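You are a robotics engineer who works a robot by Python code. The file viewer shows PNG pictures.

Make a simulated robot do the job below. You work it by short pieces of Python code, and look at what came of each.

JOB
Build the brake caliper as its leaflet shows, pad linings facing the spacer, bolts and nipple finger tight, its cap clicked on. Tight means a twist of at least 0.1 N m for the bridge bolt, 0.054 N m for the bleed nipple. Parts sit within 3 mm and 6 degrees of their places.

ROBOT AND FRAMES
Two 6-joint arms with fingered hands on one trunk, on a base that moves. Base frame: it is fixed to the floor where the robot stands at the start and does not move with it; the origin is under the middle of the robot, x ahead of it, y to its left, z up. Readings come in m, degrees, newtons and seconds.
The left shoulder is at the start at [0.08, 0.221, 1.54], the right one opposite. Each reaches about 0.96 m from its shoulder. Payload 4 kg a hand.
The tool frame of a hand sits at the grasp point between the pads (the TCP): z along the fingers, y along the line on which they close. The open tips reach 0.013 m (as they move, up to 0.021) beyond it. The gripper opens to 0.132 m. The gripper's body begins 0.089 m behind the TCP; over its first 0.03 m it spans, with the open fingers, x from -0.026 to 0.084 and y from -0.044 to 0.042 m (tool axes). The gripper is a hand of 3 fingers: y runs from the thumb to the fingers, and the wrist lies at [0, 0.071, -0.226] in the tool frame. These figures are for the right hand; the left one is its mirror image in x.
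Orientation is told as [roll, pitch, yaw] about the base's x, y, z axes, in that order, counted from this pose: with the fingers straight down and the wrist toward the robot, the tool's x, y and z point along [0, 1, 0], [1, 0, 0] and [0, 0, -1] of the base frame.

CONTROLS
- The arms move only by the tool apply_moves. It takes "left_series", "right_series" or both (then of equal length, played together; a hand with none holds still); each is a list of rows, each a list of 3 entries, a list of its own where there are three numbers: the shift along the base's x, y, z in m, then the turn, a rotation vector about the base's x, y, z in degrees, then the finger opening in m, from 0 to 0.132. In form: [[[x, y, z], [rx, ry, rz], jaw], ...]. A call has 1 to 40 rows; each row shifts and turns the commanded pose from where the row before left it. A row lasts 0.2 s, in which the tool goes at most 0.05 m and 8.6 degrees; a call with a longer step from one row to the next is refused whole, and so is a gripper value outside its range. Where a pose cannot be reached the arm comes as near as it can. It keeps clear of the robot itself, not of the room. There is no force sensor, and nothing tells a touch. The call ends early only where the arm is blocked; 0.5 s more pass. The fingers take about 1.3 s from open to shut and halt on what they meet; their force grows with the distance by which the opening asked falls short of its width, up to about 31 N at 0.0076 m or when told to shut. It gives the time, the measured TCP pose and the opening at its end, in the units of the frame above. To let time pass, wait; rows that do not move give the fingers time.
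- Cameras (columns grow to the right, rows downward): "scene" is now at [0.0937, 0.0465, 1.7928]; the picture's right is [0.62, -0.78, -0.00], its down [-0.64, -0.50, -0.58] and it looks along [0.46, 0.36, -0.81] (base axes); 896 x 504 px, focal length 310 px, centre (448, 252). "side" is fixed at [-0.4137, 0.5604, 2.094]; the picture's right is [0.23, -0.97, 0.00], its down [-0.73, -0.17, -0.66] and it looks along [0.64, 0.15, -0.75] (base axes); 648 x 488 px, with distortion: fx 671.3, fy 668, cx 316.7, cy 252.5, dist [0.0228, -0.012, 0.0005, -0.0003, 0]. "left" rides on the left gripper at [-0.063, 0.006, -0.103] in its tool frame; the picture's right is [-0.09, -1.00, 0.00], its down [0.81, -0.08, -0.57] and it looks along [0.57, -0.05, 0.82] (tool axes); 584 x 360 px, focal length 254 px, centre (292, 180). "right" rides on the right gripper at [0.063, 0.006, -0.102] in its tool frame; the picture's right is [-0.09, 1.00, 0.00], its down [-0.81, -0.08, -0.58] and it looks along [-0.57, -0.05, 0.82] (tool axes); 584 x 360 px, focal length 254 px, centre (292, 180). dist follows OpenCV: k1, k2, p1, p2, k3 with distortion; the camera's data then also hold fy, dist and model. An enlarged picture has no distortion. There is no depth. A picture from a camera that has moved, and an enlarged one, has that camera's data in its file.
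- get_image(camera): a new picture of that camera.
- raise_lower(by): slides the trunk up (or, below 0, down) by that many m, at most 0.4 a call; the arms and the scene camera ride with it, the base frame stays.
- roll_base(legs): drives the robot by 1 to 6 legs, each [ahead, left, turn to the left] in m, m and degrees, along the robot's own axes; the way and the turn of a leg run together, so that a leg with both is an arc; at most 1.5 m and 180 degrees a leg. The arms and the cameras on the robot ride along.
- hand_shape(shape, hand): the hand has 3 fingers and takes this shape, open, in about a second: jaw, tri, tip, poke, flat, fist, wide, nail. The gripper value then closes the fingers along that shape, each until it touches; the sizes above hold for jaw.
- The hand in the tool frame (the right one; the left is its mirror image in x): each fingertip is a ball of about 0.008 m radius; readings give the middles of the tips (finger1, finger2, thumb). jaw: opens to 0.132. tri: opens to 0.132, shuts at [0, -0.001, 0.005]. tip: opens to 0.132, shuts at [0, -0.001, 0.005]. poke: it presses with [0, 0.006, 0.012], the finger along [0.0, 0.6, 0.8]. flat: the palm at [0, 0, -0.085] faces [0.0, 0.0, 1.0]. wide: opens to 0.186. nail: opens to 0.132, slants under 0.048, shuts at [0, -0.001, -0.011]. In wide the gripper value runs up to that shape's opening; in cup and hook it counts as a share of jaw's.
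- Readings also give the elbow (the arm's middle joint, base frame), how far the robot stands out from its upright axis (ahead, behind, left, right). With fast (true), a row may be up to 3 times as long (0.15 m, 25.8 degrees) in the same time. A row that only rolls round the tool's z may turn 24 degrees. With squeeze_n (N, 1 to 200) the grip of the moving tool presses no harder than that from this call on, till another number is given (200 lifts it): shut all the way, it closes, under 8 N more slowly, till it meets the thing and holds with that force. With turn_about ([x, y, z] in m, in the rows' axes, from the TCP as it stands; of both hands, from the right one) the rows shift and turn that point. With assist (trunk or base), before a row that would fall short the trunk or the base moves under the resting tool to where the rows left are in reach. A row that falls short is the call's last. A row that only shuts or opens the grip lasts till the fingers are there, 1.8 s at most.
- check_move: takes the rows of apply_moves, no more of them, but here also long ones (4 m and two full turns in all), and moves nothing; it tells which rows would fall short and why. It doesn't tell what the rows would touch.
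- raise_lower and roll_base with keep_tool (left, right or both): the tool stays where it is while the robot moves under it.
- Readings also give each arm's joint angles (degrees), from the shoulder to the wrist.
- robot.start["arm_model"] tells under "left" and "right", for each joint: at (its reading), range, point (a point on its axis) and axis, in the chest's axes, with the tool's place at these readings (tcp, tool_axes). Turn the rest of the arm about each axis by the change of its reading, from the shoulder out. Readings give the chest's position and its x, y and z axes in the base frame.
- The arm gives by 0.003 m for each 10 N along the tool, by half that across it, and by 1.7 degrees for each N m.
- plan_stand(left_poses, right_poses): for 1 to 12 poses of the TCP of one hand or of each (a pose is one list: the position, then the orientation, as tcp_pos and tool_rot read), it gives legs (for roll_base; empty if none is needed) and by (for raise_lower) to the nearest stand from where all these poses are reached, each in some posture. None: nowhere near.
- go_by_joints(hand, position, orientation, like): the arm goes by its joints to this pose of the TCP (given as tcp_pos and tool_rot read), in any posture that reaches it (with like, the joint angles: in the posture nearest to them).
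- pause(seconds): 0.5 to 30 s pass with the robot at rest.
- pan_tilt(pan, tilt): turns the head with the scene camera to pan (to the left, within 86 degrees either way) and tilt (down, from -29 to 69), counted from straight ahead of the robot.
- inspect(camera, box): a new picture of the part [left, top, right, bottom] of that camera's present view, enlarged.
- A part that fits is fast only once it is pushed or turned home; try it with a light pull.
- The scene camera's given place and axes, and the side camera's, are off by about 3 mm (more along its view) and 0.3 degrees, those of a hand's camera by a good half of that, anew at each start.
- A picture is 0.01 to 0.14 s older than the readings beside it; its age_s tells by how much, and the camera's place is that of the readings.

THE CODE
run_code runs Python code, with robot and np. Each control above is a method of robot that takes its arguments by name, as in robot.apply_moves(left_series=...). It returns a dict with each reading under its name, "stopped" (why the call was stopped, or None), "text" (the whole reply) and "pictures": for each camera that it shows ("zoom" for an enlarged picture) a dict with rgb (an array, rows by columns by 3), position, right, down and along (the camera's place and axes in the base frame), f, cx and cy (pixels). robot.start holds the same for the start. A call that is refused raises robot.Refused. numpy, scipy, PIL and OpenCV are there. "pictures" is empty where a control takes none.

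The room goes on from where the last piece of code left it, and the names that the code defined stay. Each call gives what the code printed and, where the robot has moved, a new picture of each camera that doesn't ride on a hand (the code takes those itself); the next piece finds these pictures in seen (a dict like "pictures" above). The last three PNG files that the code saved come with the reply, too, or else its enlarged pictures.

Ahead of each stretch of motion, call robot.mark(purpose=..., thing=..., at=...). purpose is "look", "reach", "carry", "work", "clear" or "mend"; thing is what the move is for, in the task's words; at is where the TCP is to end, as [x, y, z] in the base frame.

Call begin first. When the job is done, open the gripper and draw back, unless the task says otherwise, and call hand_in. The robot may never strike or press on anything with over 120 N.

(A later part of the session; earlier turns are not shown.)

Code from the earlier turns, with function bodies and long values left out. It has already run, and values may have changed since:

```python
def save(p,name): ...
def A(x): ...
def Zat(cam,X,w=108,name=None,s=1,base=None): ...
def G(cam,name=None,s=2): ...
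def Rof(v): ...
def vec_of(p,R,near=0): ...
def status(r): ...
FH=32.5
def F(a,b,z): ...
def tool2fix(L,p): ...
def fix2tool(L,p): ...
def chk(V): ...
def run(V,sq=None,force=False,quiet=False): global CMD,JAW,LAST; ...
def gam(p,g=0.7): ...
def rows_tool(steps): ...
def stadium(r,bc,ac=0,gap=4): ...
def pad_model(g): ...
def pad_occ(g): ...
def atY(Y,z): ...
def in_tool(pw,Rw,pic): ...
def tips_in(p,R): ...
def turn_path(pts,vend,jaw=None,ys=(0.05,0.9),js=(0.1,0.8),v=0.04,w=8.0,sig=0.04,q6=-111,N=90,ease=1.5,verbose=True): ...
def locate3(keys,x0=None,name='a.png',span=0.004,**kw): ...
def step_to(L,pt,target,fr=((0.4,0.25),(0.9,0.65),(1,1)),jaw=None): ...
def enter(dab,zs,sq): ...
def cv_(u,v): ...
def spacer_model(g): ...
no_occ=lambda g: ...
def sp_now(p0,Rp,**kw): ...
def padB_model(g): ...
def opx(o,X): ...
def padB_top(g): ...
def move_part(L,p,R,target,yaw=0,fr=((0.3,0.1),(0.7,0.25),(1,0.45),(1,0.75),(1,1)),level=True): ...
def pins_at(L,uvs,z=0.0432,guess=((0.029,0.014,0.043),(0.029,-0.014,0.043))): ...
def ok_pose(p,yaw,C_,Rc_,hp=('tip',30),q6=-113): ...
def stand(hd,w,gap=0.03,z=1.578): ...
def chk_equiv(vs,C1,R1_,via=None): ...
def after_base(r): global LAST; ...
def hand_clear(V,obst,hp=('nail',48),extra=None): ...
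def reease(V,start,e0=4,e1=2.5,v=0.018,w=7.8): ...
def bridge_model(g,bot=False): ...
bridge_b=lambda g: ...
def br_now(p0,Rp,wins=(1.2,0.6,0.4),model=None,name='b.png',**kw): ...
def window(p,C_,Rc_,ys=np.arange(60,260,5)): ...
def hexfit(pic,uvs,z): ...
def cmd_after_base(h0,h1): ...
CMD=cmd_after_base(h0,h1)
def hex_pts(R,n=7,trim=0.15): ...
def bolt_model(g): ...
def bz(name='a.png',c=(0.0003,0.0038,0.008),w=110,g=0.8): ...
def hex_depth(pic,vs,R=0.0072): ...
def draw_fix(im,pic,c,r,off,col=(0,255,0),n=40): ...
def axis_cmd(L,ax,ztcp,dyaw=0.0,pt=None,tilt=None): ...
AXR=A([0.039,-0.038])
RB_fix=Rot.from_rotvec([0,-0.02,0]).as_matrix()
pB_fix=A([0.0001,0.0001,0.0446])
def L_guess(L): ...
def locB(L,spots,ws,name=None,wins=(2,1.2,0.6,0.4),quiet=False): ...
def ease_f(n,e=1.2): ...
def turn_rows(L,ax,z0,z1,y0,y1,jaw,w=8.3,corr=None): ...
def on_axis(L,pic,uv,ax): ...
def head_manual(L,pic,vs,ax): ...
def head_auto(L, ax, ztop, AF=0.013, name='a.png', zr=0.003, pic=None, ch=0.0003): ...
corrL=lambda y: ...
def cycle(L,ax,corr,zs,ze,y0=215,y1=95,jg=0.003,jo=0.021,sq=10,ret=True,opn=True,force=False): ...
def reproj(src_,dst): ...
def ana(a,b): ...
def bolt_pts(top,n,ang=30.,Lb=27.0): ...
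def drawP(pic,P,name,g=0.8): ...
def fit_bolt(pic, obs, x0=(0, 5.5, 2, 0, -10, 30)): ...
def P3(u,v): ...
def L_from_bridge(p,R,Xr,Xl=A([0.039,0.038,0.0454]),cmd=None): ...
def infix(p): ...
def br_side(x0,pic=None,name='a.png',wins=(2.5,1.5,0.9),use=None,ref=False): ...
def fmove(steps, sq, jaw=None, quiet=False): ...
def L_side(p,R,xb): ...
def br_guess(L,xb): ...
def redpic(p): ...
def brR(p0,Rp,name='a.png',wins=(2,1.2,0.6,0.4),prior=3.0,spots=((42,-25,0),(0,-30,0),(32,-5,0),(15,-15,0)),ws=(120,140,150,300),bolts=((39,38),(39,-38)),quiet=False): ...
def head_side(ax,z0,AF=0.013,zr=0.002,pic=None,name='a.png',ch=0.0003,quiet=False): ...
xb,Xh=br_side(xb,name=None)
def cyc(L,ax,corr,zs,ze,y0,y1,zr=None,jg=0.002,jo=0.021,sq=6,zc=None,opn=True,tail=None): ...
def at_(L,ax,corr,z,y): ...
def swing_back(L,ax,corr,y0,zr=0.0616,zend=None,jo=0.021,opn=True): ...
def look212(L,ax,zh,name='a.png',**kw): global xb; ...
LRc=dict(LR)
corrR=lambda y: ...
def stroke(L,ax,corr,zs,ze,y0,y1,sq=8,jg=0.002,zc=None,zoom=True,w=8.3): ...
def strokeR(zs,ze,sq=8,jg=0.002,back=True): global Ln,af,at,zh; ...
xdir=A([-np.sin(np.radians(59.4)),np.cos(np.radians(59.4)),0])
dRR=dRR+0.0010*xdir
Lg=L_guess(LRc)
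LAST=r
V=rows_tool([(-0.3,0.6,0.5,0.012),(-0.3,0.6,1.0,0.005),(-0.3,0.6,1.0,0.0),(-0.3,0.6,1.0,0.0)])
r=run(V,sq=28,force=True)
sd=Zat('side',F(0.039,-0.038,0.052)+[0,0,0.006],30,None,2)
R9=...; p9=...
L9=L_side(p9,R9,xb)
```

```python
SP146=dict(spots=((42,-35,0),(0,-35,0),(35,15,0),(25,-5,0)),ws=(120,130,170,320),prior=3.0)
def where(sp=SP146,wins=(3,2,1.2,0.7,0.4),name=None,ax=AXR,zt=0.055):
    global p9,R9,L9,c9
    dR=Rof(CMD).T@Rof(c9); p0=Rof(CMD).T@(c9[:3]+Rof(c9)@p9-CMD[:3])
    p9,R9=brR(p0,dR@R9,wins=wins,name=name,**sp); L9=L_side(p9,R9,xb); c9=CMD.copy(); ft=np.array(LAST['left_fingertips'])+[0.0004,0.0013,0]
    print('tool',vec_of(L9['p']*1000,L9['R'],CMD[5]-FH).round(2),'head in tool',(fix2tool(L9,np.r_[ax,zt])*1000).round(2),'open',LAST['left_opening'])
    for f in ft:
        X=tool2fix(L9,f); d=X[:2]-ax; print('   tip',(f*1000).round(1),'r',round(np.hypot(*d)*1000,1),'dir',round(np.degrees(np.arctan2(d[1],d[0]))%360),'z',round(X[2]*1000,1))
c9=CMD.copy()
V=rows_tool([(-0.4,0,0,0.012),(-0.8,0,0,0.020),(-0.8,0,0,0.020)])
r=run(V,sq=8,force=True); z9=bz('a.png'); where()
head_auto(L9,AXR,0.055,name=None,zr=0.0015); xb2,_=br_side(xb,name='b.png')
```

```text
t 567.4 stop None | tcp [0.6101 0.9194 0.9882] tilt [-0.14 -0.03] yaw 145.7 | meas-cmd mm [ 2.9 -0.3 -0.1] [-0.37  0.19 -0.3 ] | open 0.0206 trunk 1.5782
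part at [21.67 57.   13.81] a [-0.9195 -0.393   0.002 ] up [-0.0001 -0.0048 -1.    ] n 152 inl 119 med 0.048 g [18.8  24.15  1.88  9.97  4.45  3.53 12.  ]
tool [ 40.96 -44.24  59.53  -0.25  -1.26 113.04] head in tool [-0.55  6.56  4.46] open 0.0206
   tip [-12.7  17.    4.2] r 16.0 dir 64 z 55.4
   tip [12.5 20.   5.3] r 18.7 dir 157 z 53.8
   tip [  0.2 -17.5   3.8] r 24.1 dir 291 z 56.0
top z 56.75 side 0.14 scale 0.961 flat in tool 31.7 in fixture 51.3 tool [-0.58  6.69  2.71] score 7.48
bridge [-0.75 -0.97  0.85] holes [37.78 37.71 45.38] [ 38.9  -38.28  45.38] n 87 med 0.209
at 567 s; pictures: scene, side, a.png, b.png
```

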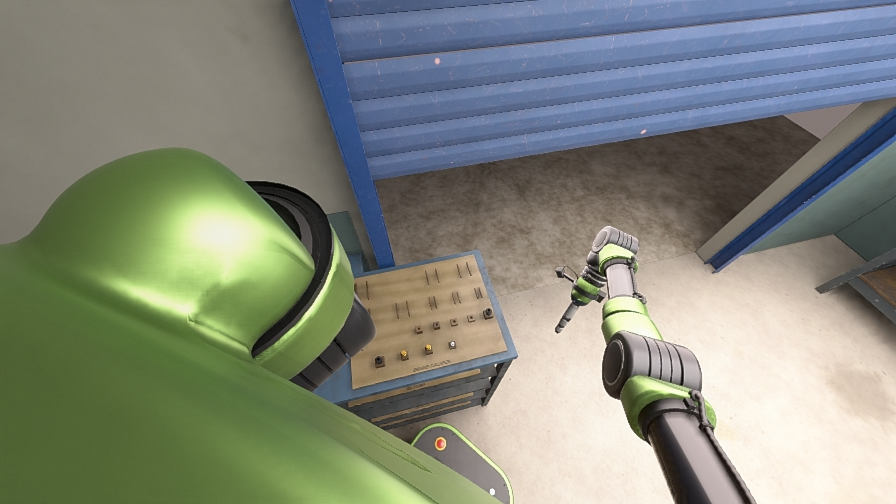

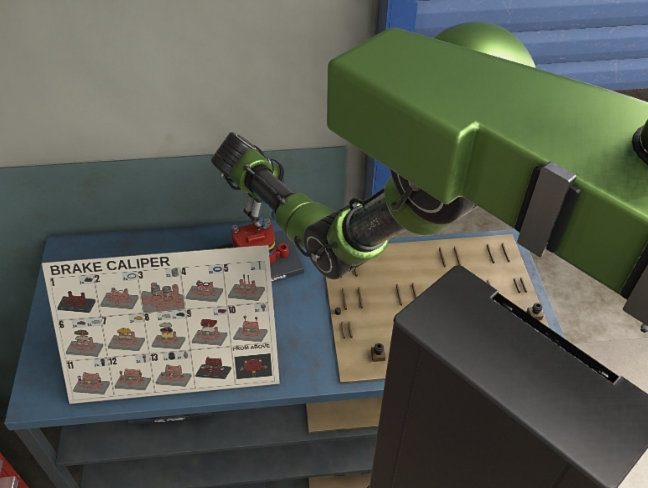

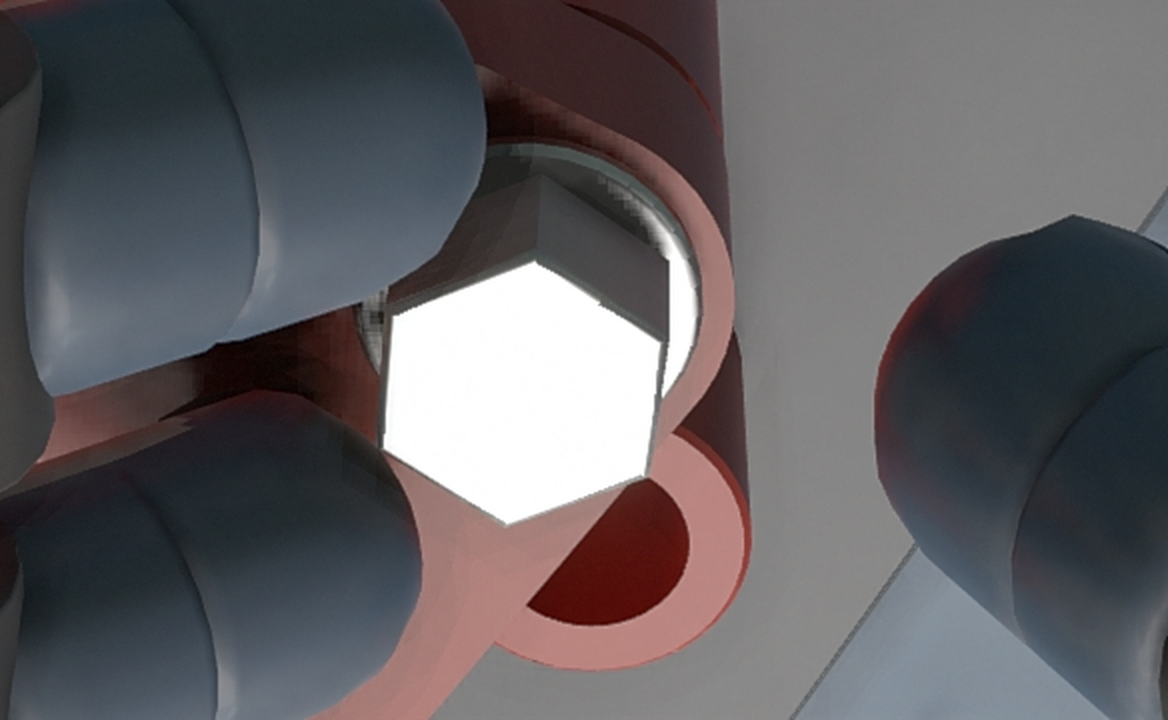

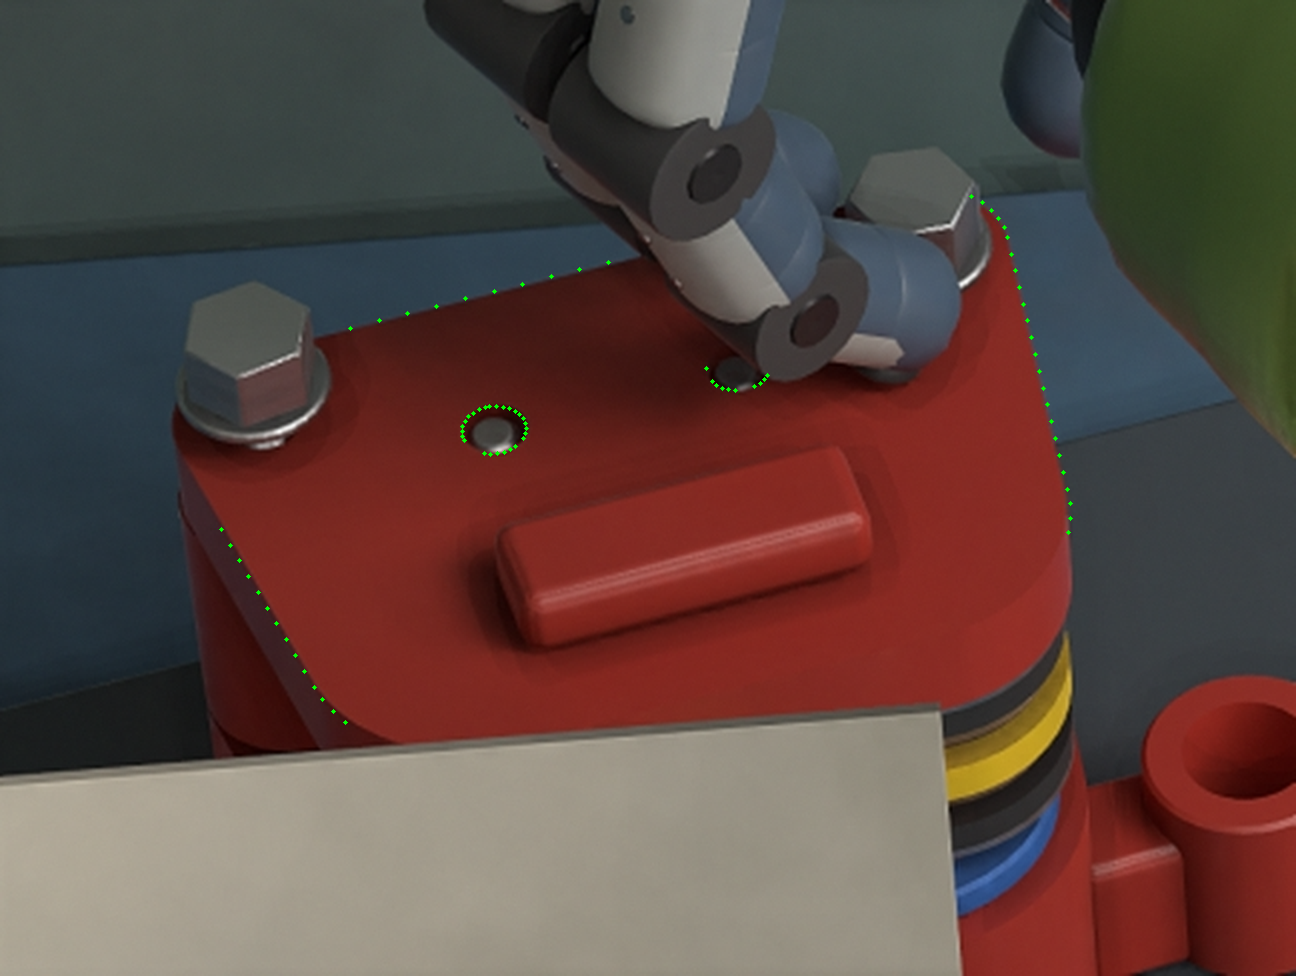

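```python
RB_old=RB_fix.copy(); pB_old=pB_fix.copy()
RB_fix=np.eye(3); pB_fix=A([0.0001,0.0001,0.0452])
xb,_=br_side(xb,name=None,use=lambda M_:~((M_[:,1]<-5)&(M_[:,0]>20)))
where(sp=dict(SP146,prior=1.0)); head_auto(L9,AXR,0.055,name=None,zr=0.0015)
```

```text
bridge [-0.75 -0.83  0.25] holes [38.18 37.44 45.2 ] [ 38.51 -38.56  45.2 ] n 65 med 0.098
part at [21.67 56.98 13.79] a [-0.9199 -0.3921  0.0021] up [-0.0002 -0.0049 -1.    ] n 176 inl 142 med 0.045 g [18.8  24.15  1.88  9.97  4.45  3.53 12.  ]
tool [ 41.58 -44.25  59.28  -0.26  -0.12 113.14] head in tool [-0.08  6.78  4.24] open 0.0206
   tip [-12.7  17.    4.2] r 16.2 dir 62 z 55.0
   tip [12.5 20.   5.3] r 18.2 dir 157 z 53.9
   tip [  0.2 -17.5   3.8] r 24.3 dir 292 z 55.6
top z 55.67 side -0.08 scale 0.969 flat in tool 31.6 in fixture 51.5 tool [-0.08  6.7   3.58] score 7.42
at 567 s; pictures: 2658_zoom.png, 2659_zoom.png, 2661_zoom.png
```

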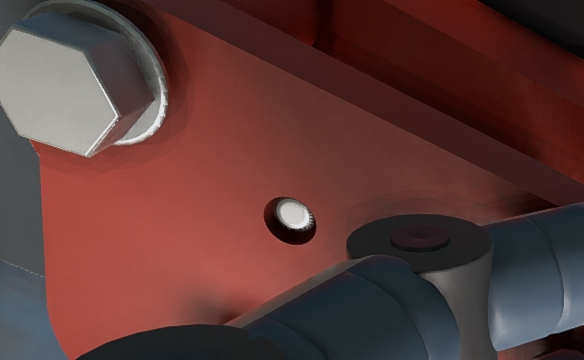

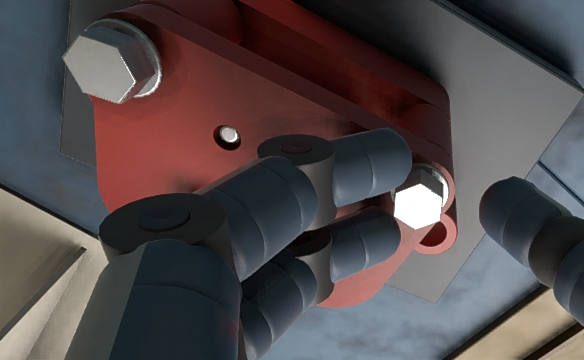

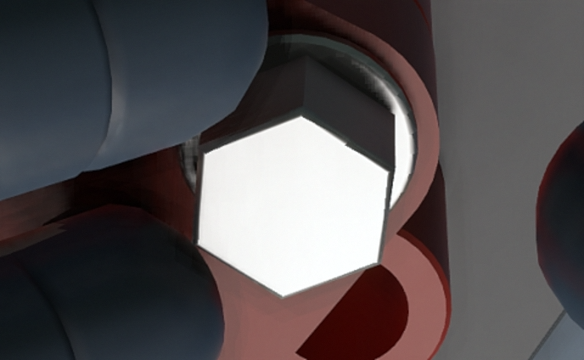

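```python
V=rows_tool([(-0.2,1.0,1.2,0.016),(-0.3,1.8,2.6,0.011),(-0.3,1.8,3.2,0.005),(-0.3,1.8,3.4,0.0),(-0.3,1.8,3.4,0.0)])
r=run(V,sq=8,force=True); z9=bz('a.png'); where(sp=dict(SP146,prior=1.0))
sd=Zat('side',F(0.039,-0.038,0.052)+[0,0,0.006],30,None,2); save(gam(sd,0.7),'b.png')
```

```text
t 569.5 stop None | tcp [0.6065 0.9206 0.9871] tilt [-0.06 -0.08] yaw 145.7 | meas-cmd mm [ 0.6 -0.3  2.2] [-0.29  0.13 -0.3 ] | open 0.0129 trunk 1.5783
part at [22.57 53.51 11.74] a [-0.9195 -0.3931  0.0006] up [ 0.0005 -0.0027 -1.    ] n 155 inl 128 med 0.047 g [18.8  24.15  1.88  9.97  4.45  3.53 12.  ]
tool [ 41.12 -40.69  57.07  -0.15  -0.04 113.2 ] head in tool [0.89 3.31 2.06] open 0.0129
   tip [-11.1   9.    3.3] r 13.3 dir 49 z 53.7
   tip [12.1 12.7  2.6] r 14.6 dir 163 z 54.4
   tip [ 0.3 -8.1  2.3] r 11.4 dir 296 z 54.8
at 569 s; pictures: scene, side, a.png, b.png
```

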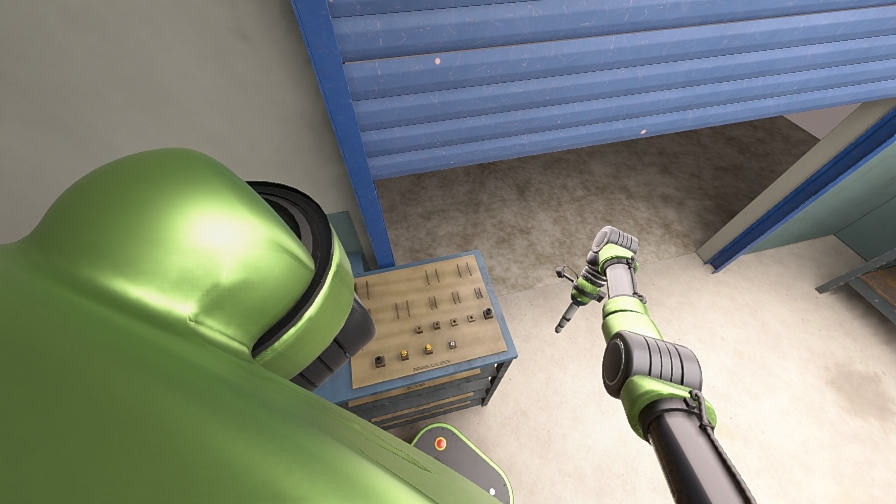

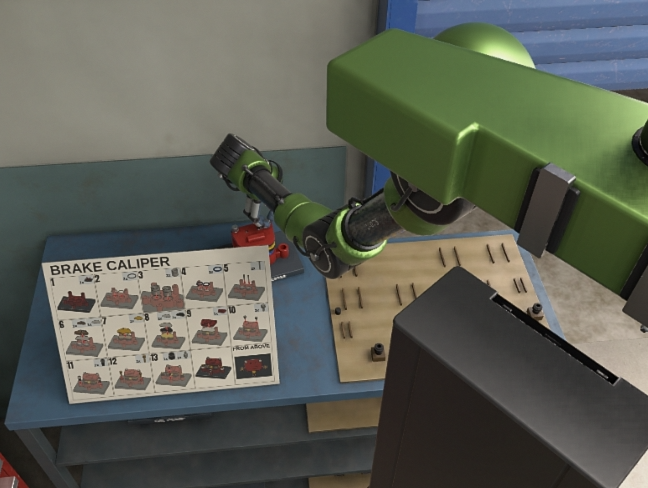

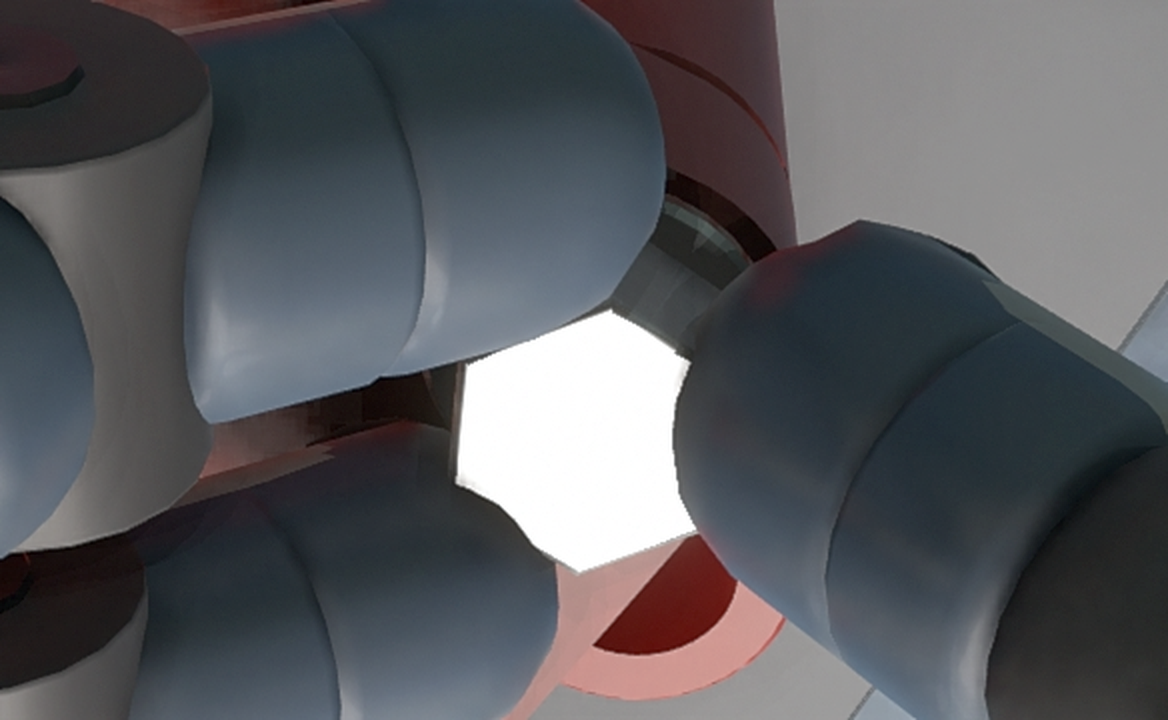

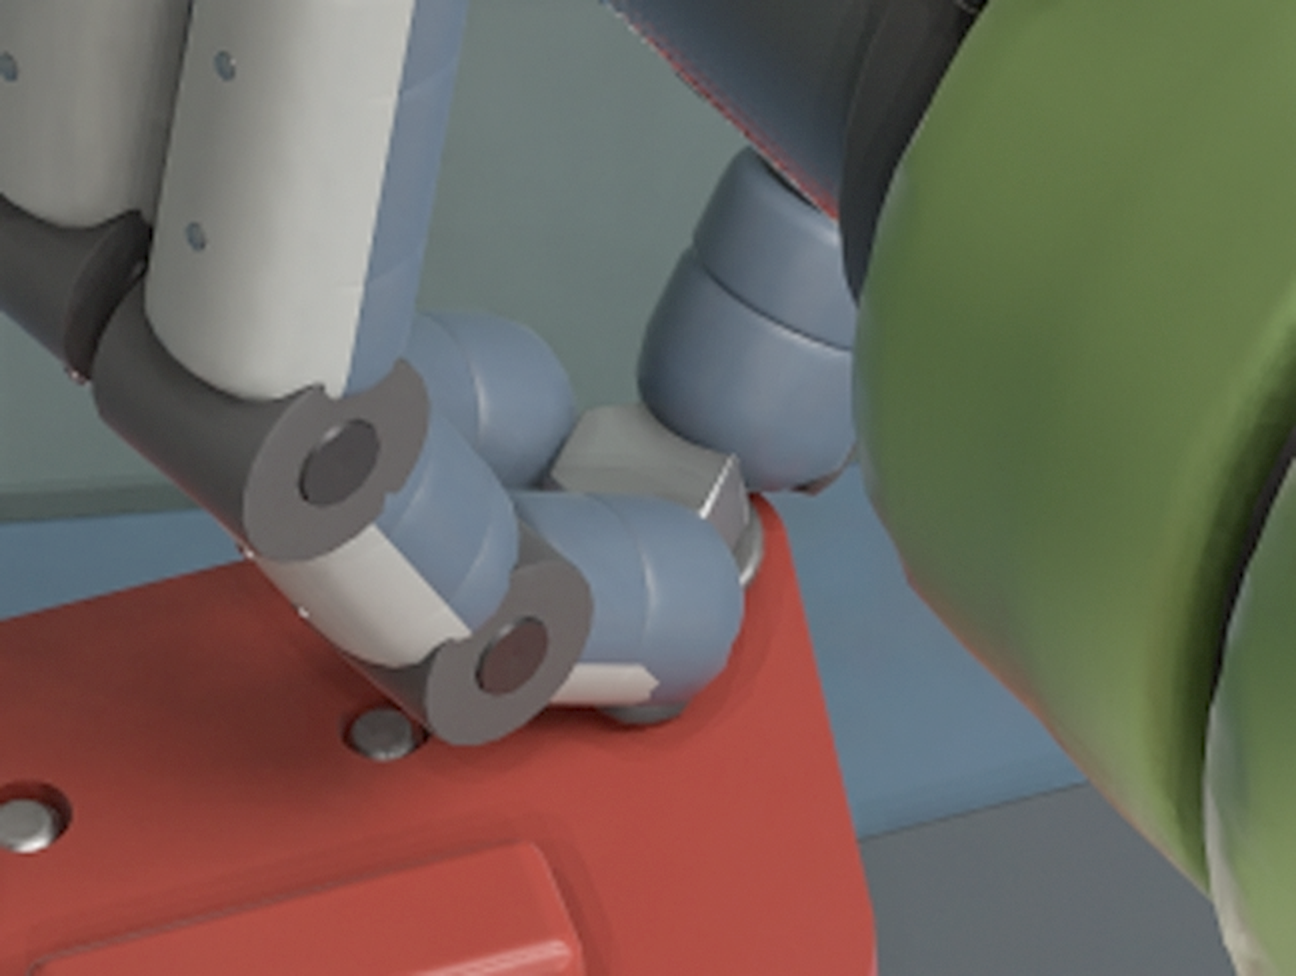

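```python
ptb=A([0.0004,0.0035,0.0]); Lt=dict(L9)
def tight_rows(L,ax,corr,z0,z1,y0,y1,jaw,w=6):
    V=turn_rows(L,ax,z0,z1,y0,y1,jaw,corr=corr,w=w); return V
V=np.vstack([[np.r_[at_(Lt,AXR,corrR,0.0556,146),0.0]],tight_rows(Lt,AXR,corrR,0.0550,0.0547,146,122,0.0)]); print(chk(V),((V[:,:3]-CMD[:3])*1000).round(1))
r=run(V,sq=13,force=True); z9=bz('a.png'); where(sp=dict(SP146,prior=1.0))
sd=Zat('side',F(0.039,-0.038,0.052)+[0,0,0.006],30,None,2); save(gam(sd,0.7),'b.png')
```

```text
ok [[-0.1 -0.5 -1.5]
 [-0.2 -0.7 -2.1]
 [-0.2 -0.9 -2.1]
 [-0.4 -1.1 -2.1]
 [-0.5 -1.4 -2.2]
 [-0.6 -1.5 -2.2]]
t 571.2 stop None | tcp [0.6054 0.9198 0.9866] tilt [-0.13  0.39] yaw 122.5 | meas-cmd mm [0.1 0.3 3.9] [-0.4   0.63  0.5 ] | open 0.0104 trunk 1.5783
part at [39.84 40.88 12.02] a [-1.     -0.0056 -0.0064] up [ 0.0064 -0.002  -1.    ] n 93 inl 70 med 0.055 g [18.8  24.15  1.88  9.97  4.45  3.53 12.  ]
tool [ 39.48 -41.02  57.05  -0.12   0.36  90.38] head in tool [0.44 3.03 2.04] open 0.0104
   tip [-12.1   8.    2.4] r 13.5 dir 22 z 54.6
   tip [12.4 11.   3.4] r 14.4 dir 147 z 53.7
   tip [ 0.8 -7.5  1.8] r 10.5 dir 268 z 55.3
at 571 s; pictures: scene, side, a.png, b.png
```

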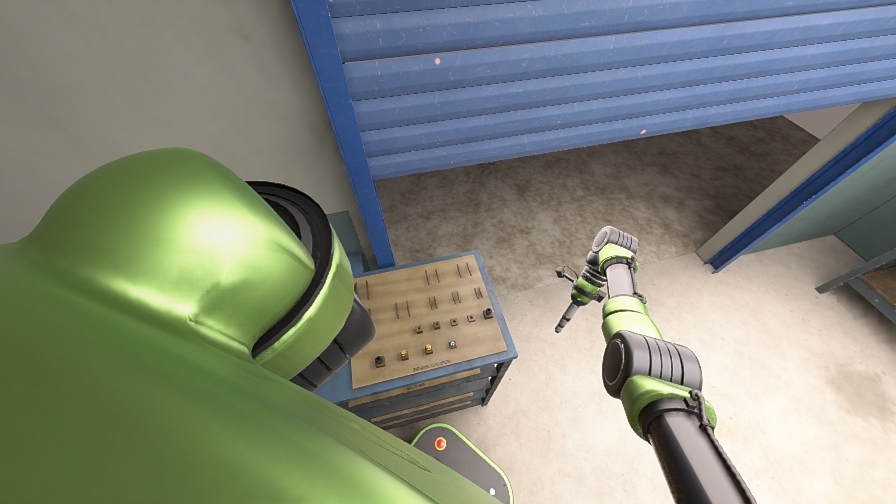

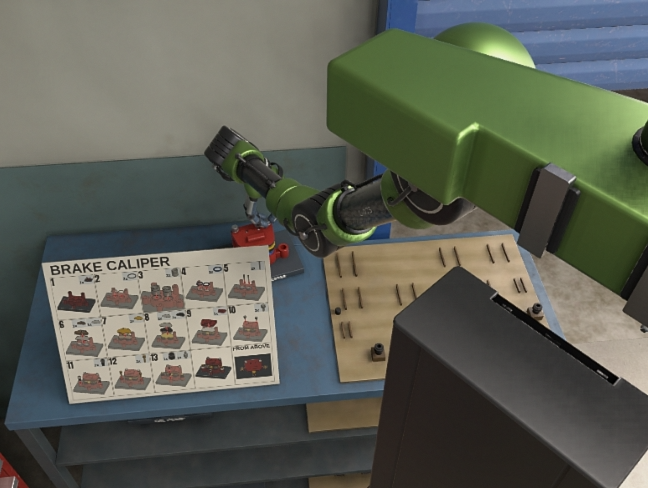

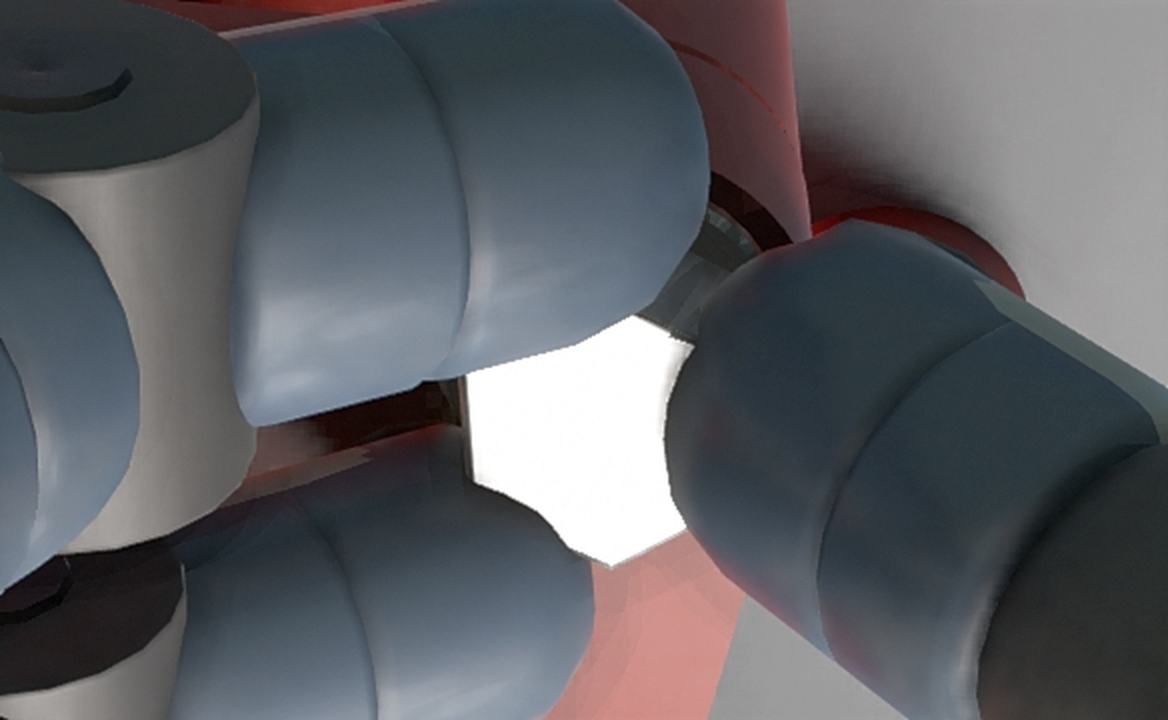

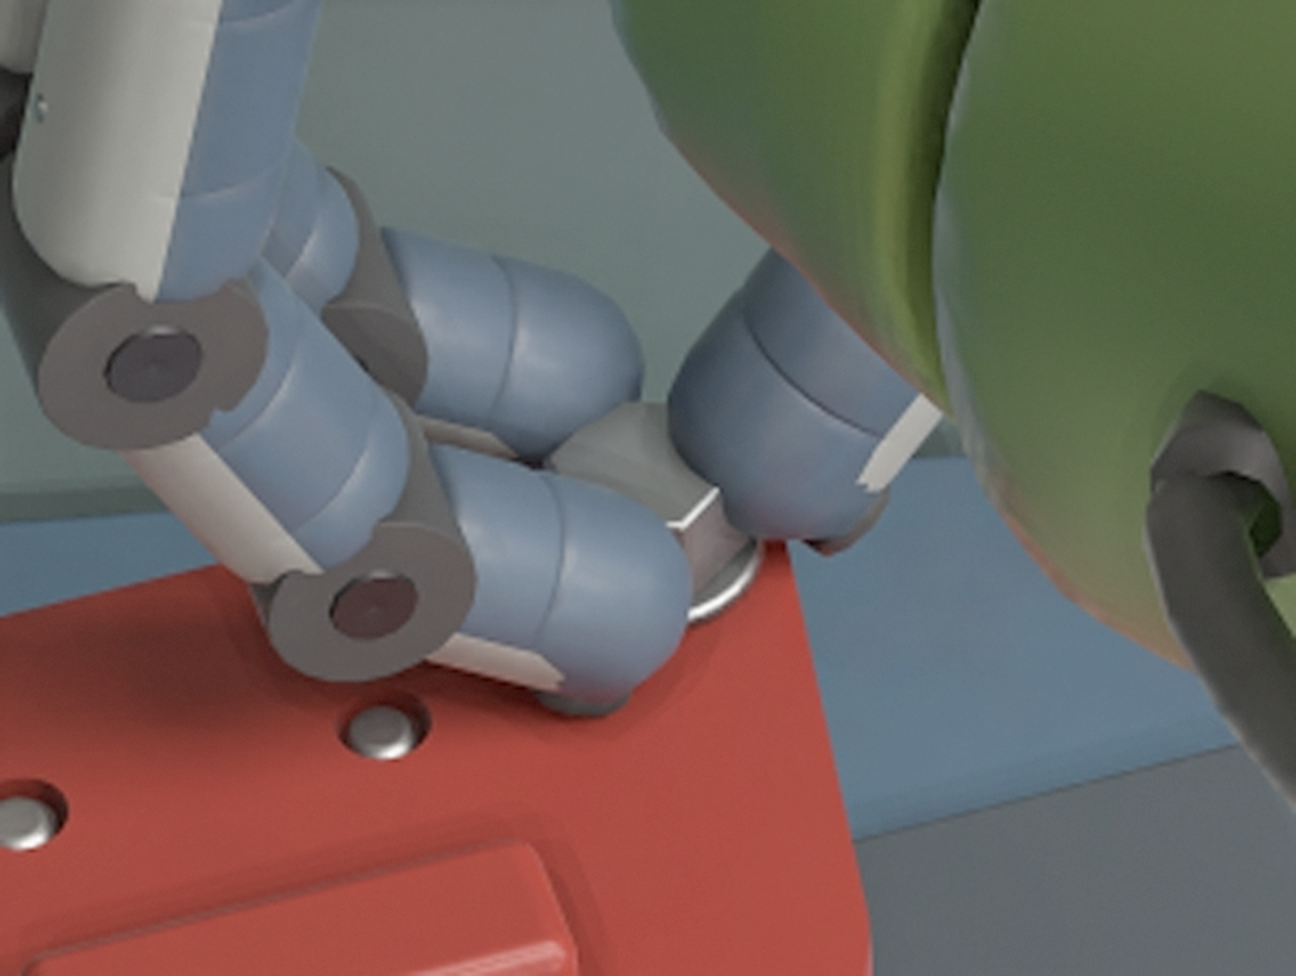

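```python
V=tight_rows(Lt,AXR,corrR,0.0547,0.0543,122,88,0.0); print(chk(V))
r=run(V,sq=13,force=True); z9=bz('a.png')
SP92=dict(spots=((42,-38,0),(5,-35,0),(-10,0,0),(15,-25,0)),ws=(110,130,150,300),prior=5.0)
where(sp=SP92)
sd=Zat('side',F(0.039,-0.038,0.052)+[0,0,0.006],30,None,2); save(gam(sd,0.7),'b.png')
```

```text
ok
t 573.1 stop None | tcp [0.6033 0.9183 0.9852] tilt [-0.2  0.2] yaw 89.0 | meas-cmd mm [-0.7 -0.7  2.7] [-0.29  0.55  1.  ] | open 0.0113 trunk 1.5782
part at [52.48 14.16 10.9 ] a [-0.8437  0.5369 -0.0063] up [ 0.0023 -0.0082 -1.    ] n 114 inl 97 med 0.042 g [18.8  24.15  1.88  9.97  4.45  3.53 12.  ]
tool [ 36.08 -40.46  56.1   -0.33   0.36  57.58] head in tool [-1.15  3.65  1.07] open 0.0113
   tip [-10.8   9.8   2.6] r 11.4 dir 0 z 53.4
   tip [12.2  5.   1.4] r 13.4 dir 142 z 54.7
   tip [ 0.5 -9.9  1.9] r 13.7 dir 231 z 54.3
at 573 s; pictures: scene, side, a.png, b.png
```

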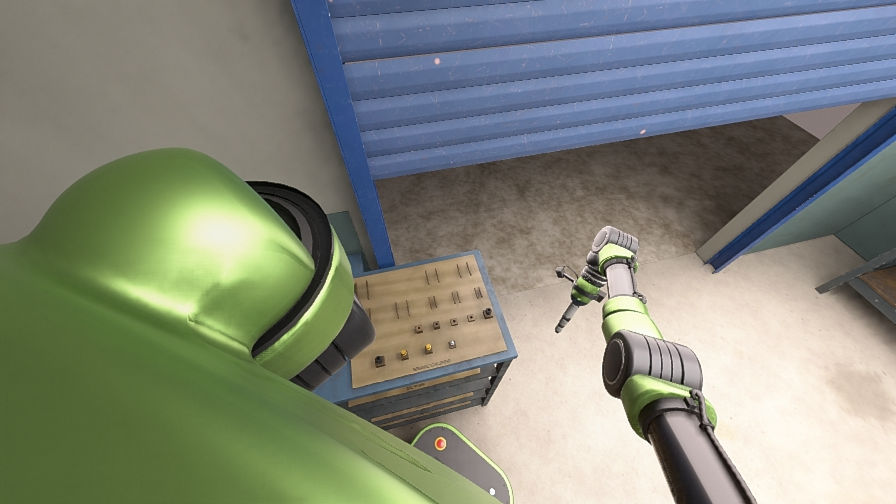

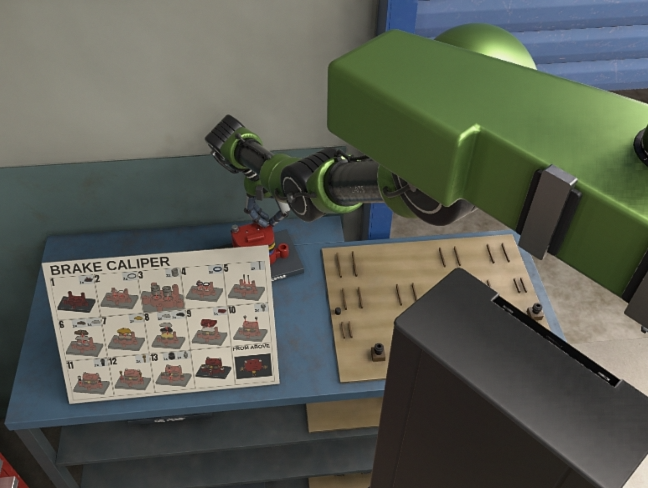

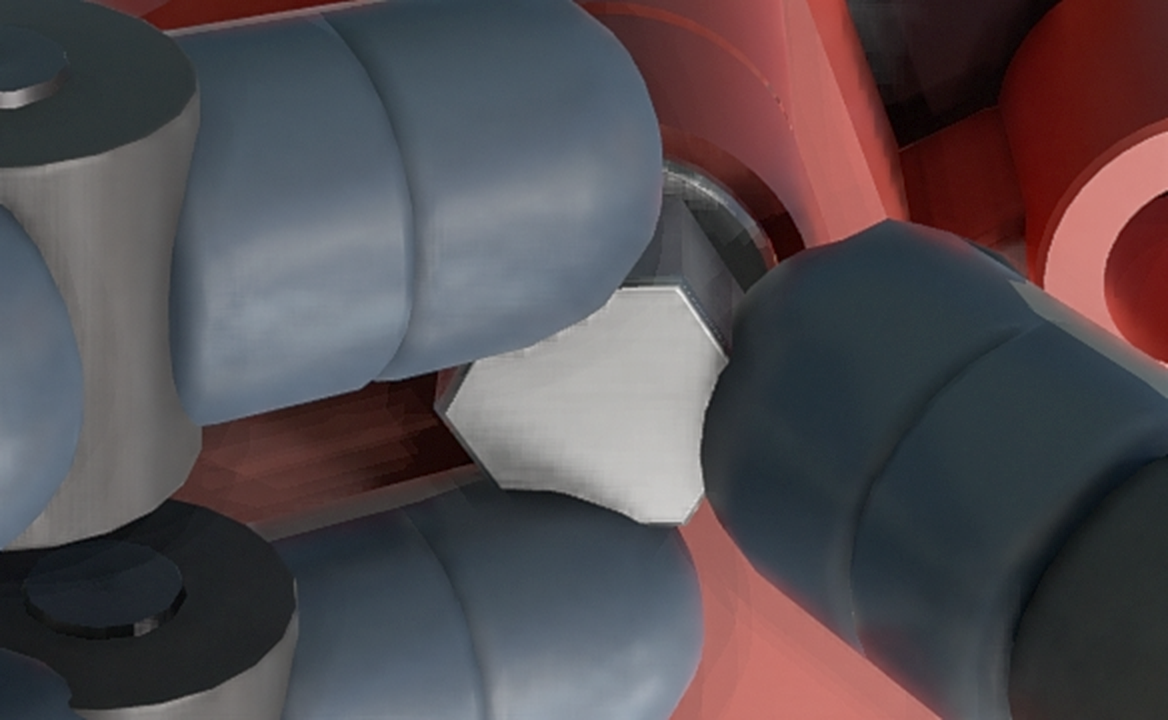

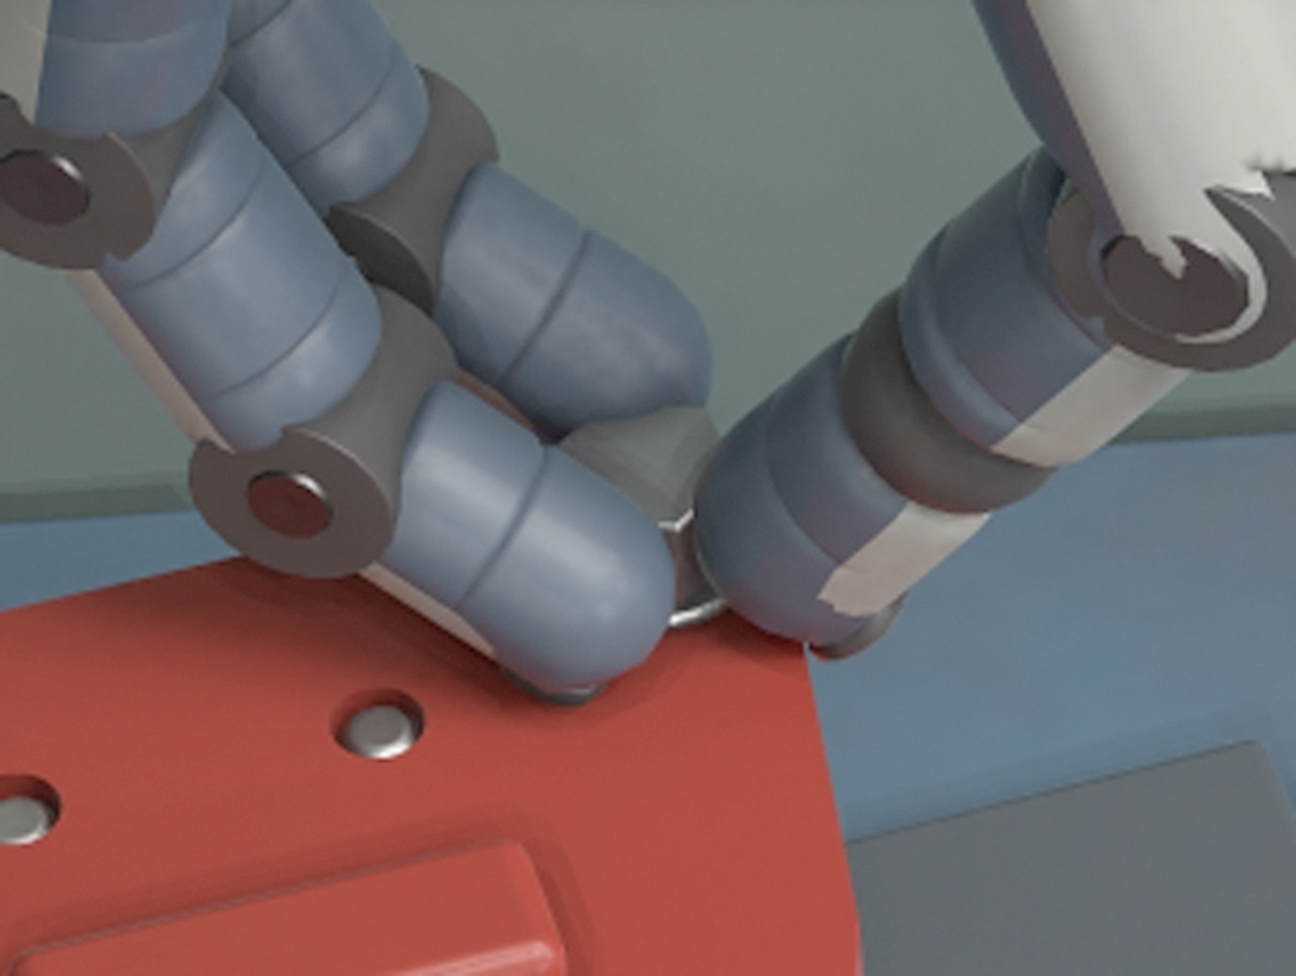

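```python
ptb=A([0.0004,0.0035,0.0])
V=np.vstack([[np.r_[at_(Lt,AXR,corrR,0.0565,88),0.014],np.r_[at_(Lt,AXR,corrR,0.0600,88),0.026]],turn_rows(Lt,AXR,0.0610,0.0605,88,126,0.026,corr=corrR)]); V[-1,6]=0.021
print(chk(V)); run(V,sq=8,force=True); z9=bz('a.png')
SP122=dict(spots=((42,-35,0),(0,-35,0),(35,15,0),(20,-10,0)),ws=(120,130,170,320),prior=3.0)
where(sp=SP122,wins=(4,3,2,1.2,0.7,0.4)); head_auto(L9,AXR,0.055,name=None,zr=0.0015)
```

```text
ok
t 575.3 stop None | tcp [0.6083 0.9215 0.9898] tilt [ 0.42 -0.07] yaw 125.7 | meas-cmd mm [2.9 1.9 1.3] [ 0.14  0.15 -0.3 ] | open 0.025 trunk 1.5789
part at [35.27 41.58 13.01] a [-0.9995 -0.0296 -0.0066] up [ 0.0066 -0.0015 -1.    ] n 79 inl 33 med 0.135 g [18.8  24.15  1.88  9.97  4.45  3.53 12.  ]
tool [ 35.91 -40.89  58.04  -0.1    0.38  91.75] head in tool [-3.2   2.8   3.01] open 0.025
   tip [-11.5  20.6   5.1] r 19.6 dir 67 z 52.8
   tip [12.  26.8  4.3] r 28.4 dir 124 z 53.8
   tip [  0.  -18.9   4.6] r 21.9 dir 263 z 53.5
top z 53.92 side -0.56 scale 0.998 flat in tool 18.1 in fixture 43.7 tool [-3.21  2.24  4.1 ] score 3.08
at 575 s; pictures: scene, side, a.png
```

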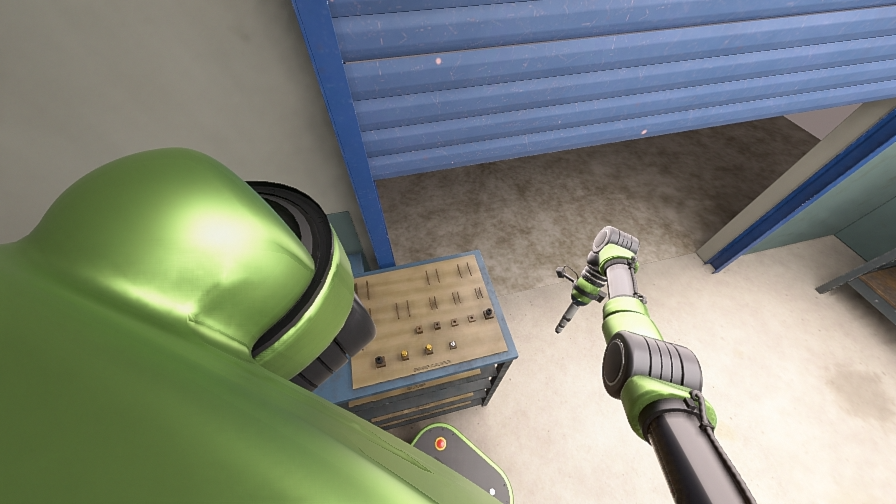

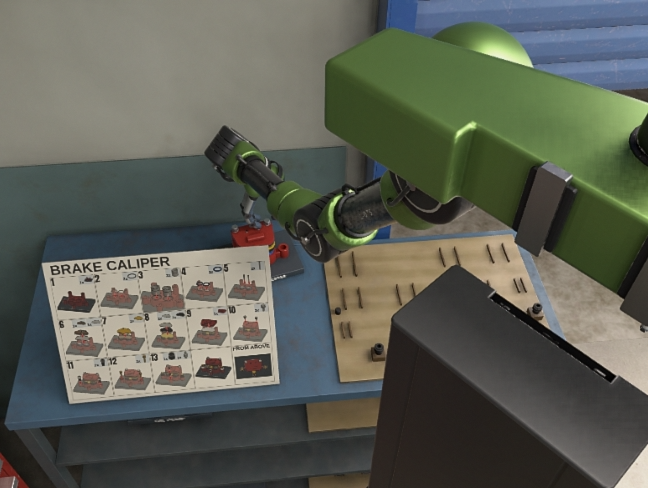

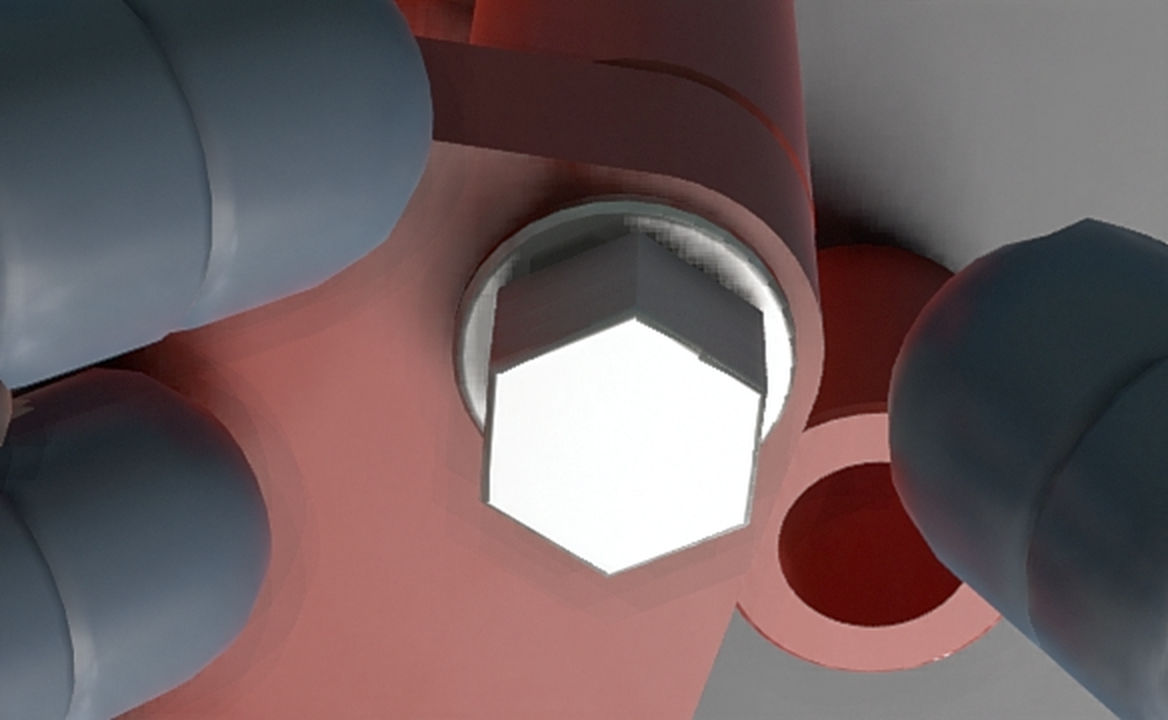

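```python
sd=Zat('side',F(0.035,-0.03,0.052)+[0,0,0.006],30,None,2); save(gam(sd,0.7),'b.png')
Lg=L_guess(Lt); Lg['p']=Lg['p']+A([0.002,0.0,-0.001]); Lg['cmd']=CMD.copy()
p9,R9=br_guess(Lg,xb); c9=CMD.copy(); where(sp=SP122,wins=(3,2,1.2,0.7,0.4),name='a.png'); head_auto(L9,AXR,0.055,name=None,zr=0.0015)
```

```text
part at [39.5  42.59 14.13] a [-0.9978 -0.0665 -0.0002] up [-0.0001  0.0045 -1.    ] n 124 inl 88 med 0.06 g [18.8  24.15  1.88  9.97  4.45  3.53 12.  ]
tool [ 41.58 -40.32  59.14   0.26   0.01  93.86] head in tool [2.42 2.47 4.15] open 0.025
   tip [-11.5  20.6   5.1] r 22.9 dir 56 z 54.1
   tip [12.  26.8  4.3] r 26.1 dir 115 z 55.0
   tip [  0.  -18.9   4.6] r 21.5 dir 280 z 54.5
top z 55.42 side -0.49 scale 0.969 flat in tool 32.0 in fixture 31.9 tool [2.42 1.98 3.73] score 7.13
at 575 s; pictures: b.png, a.png
```

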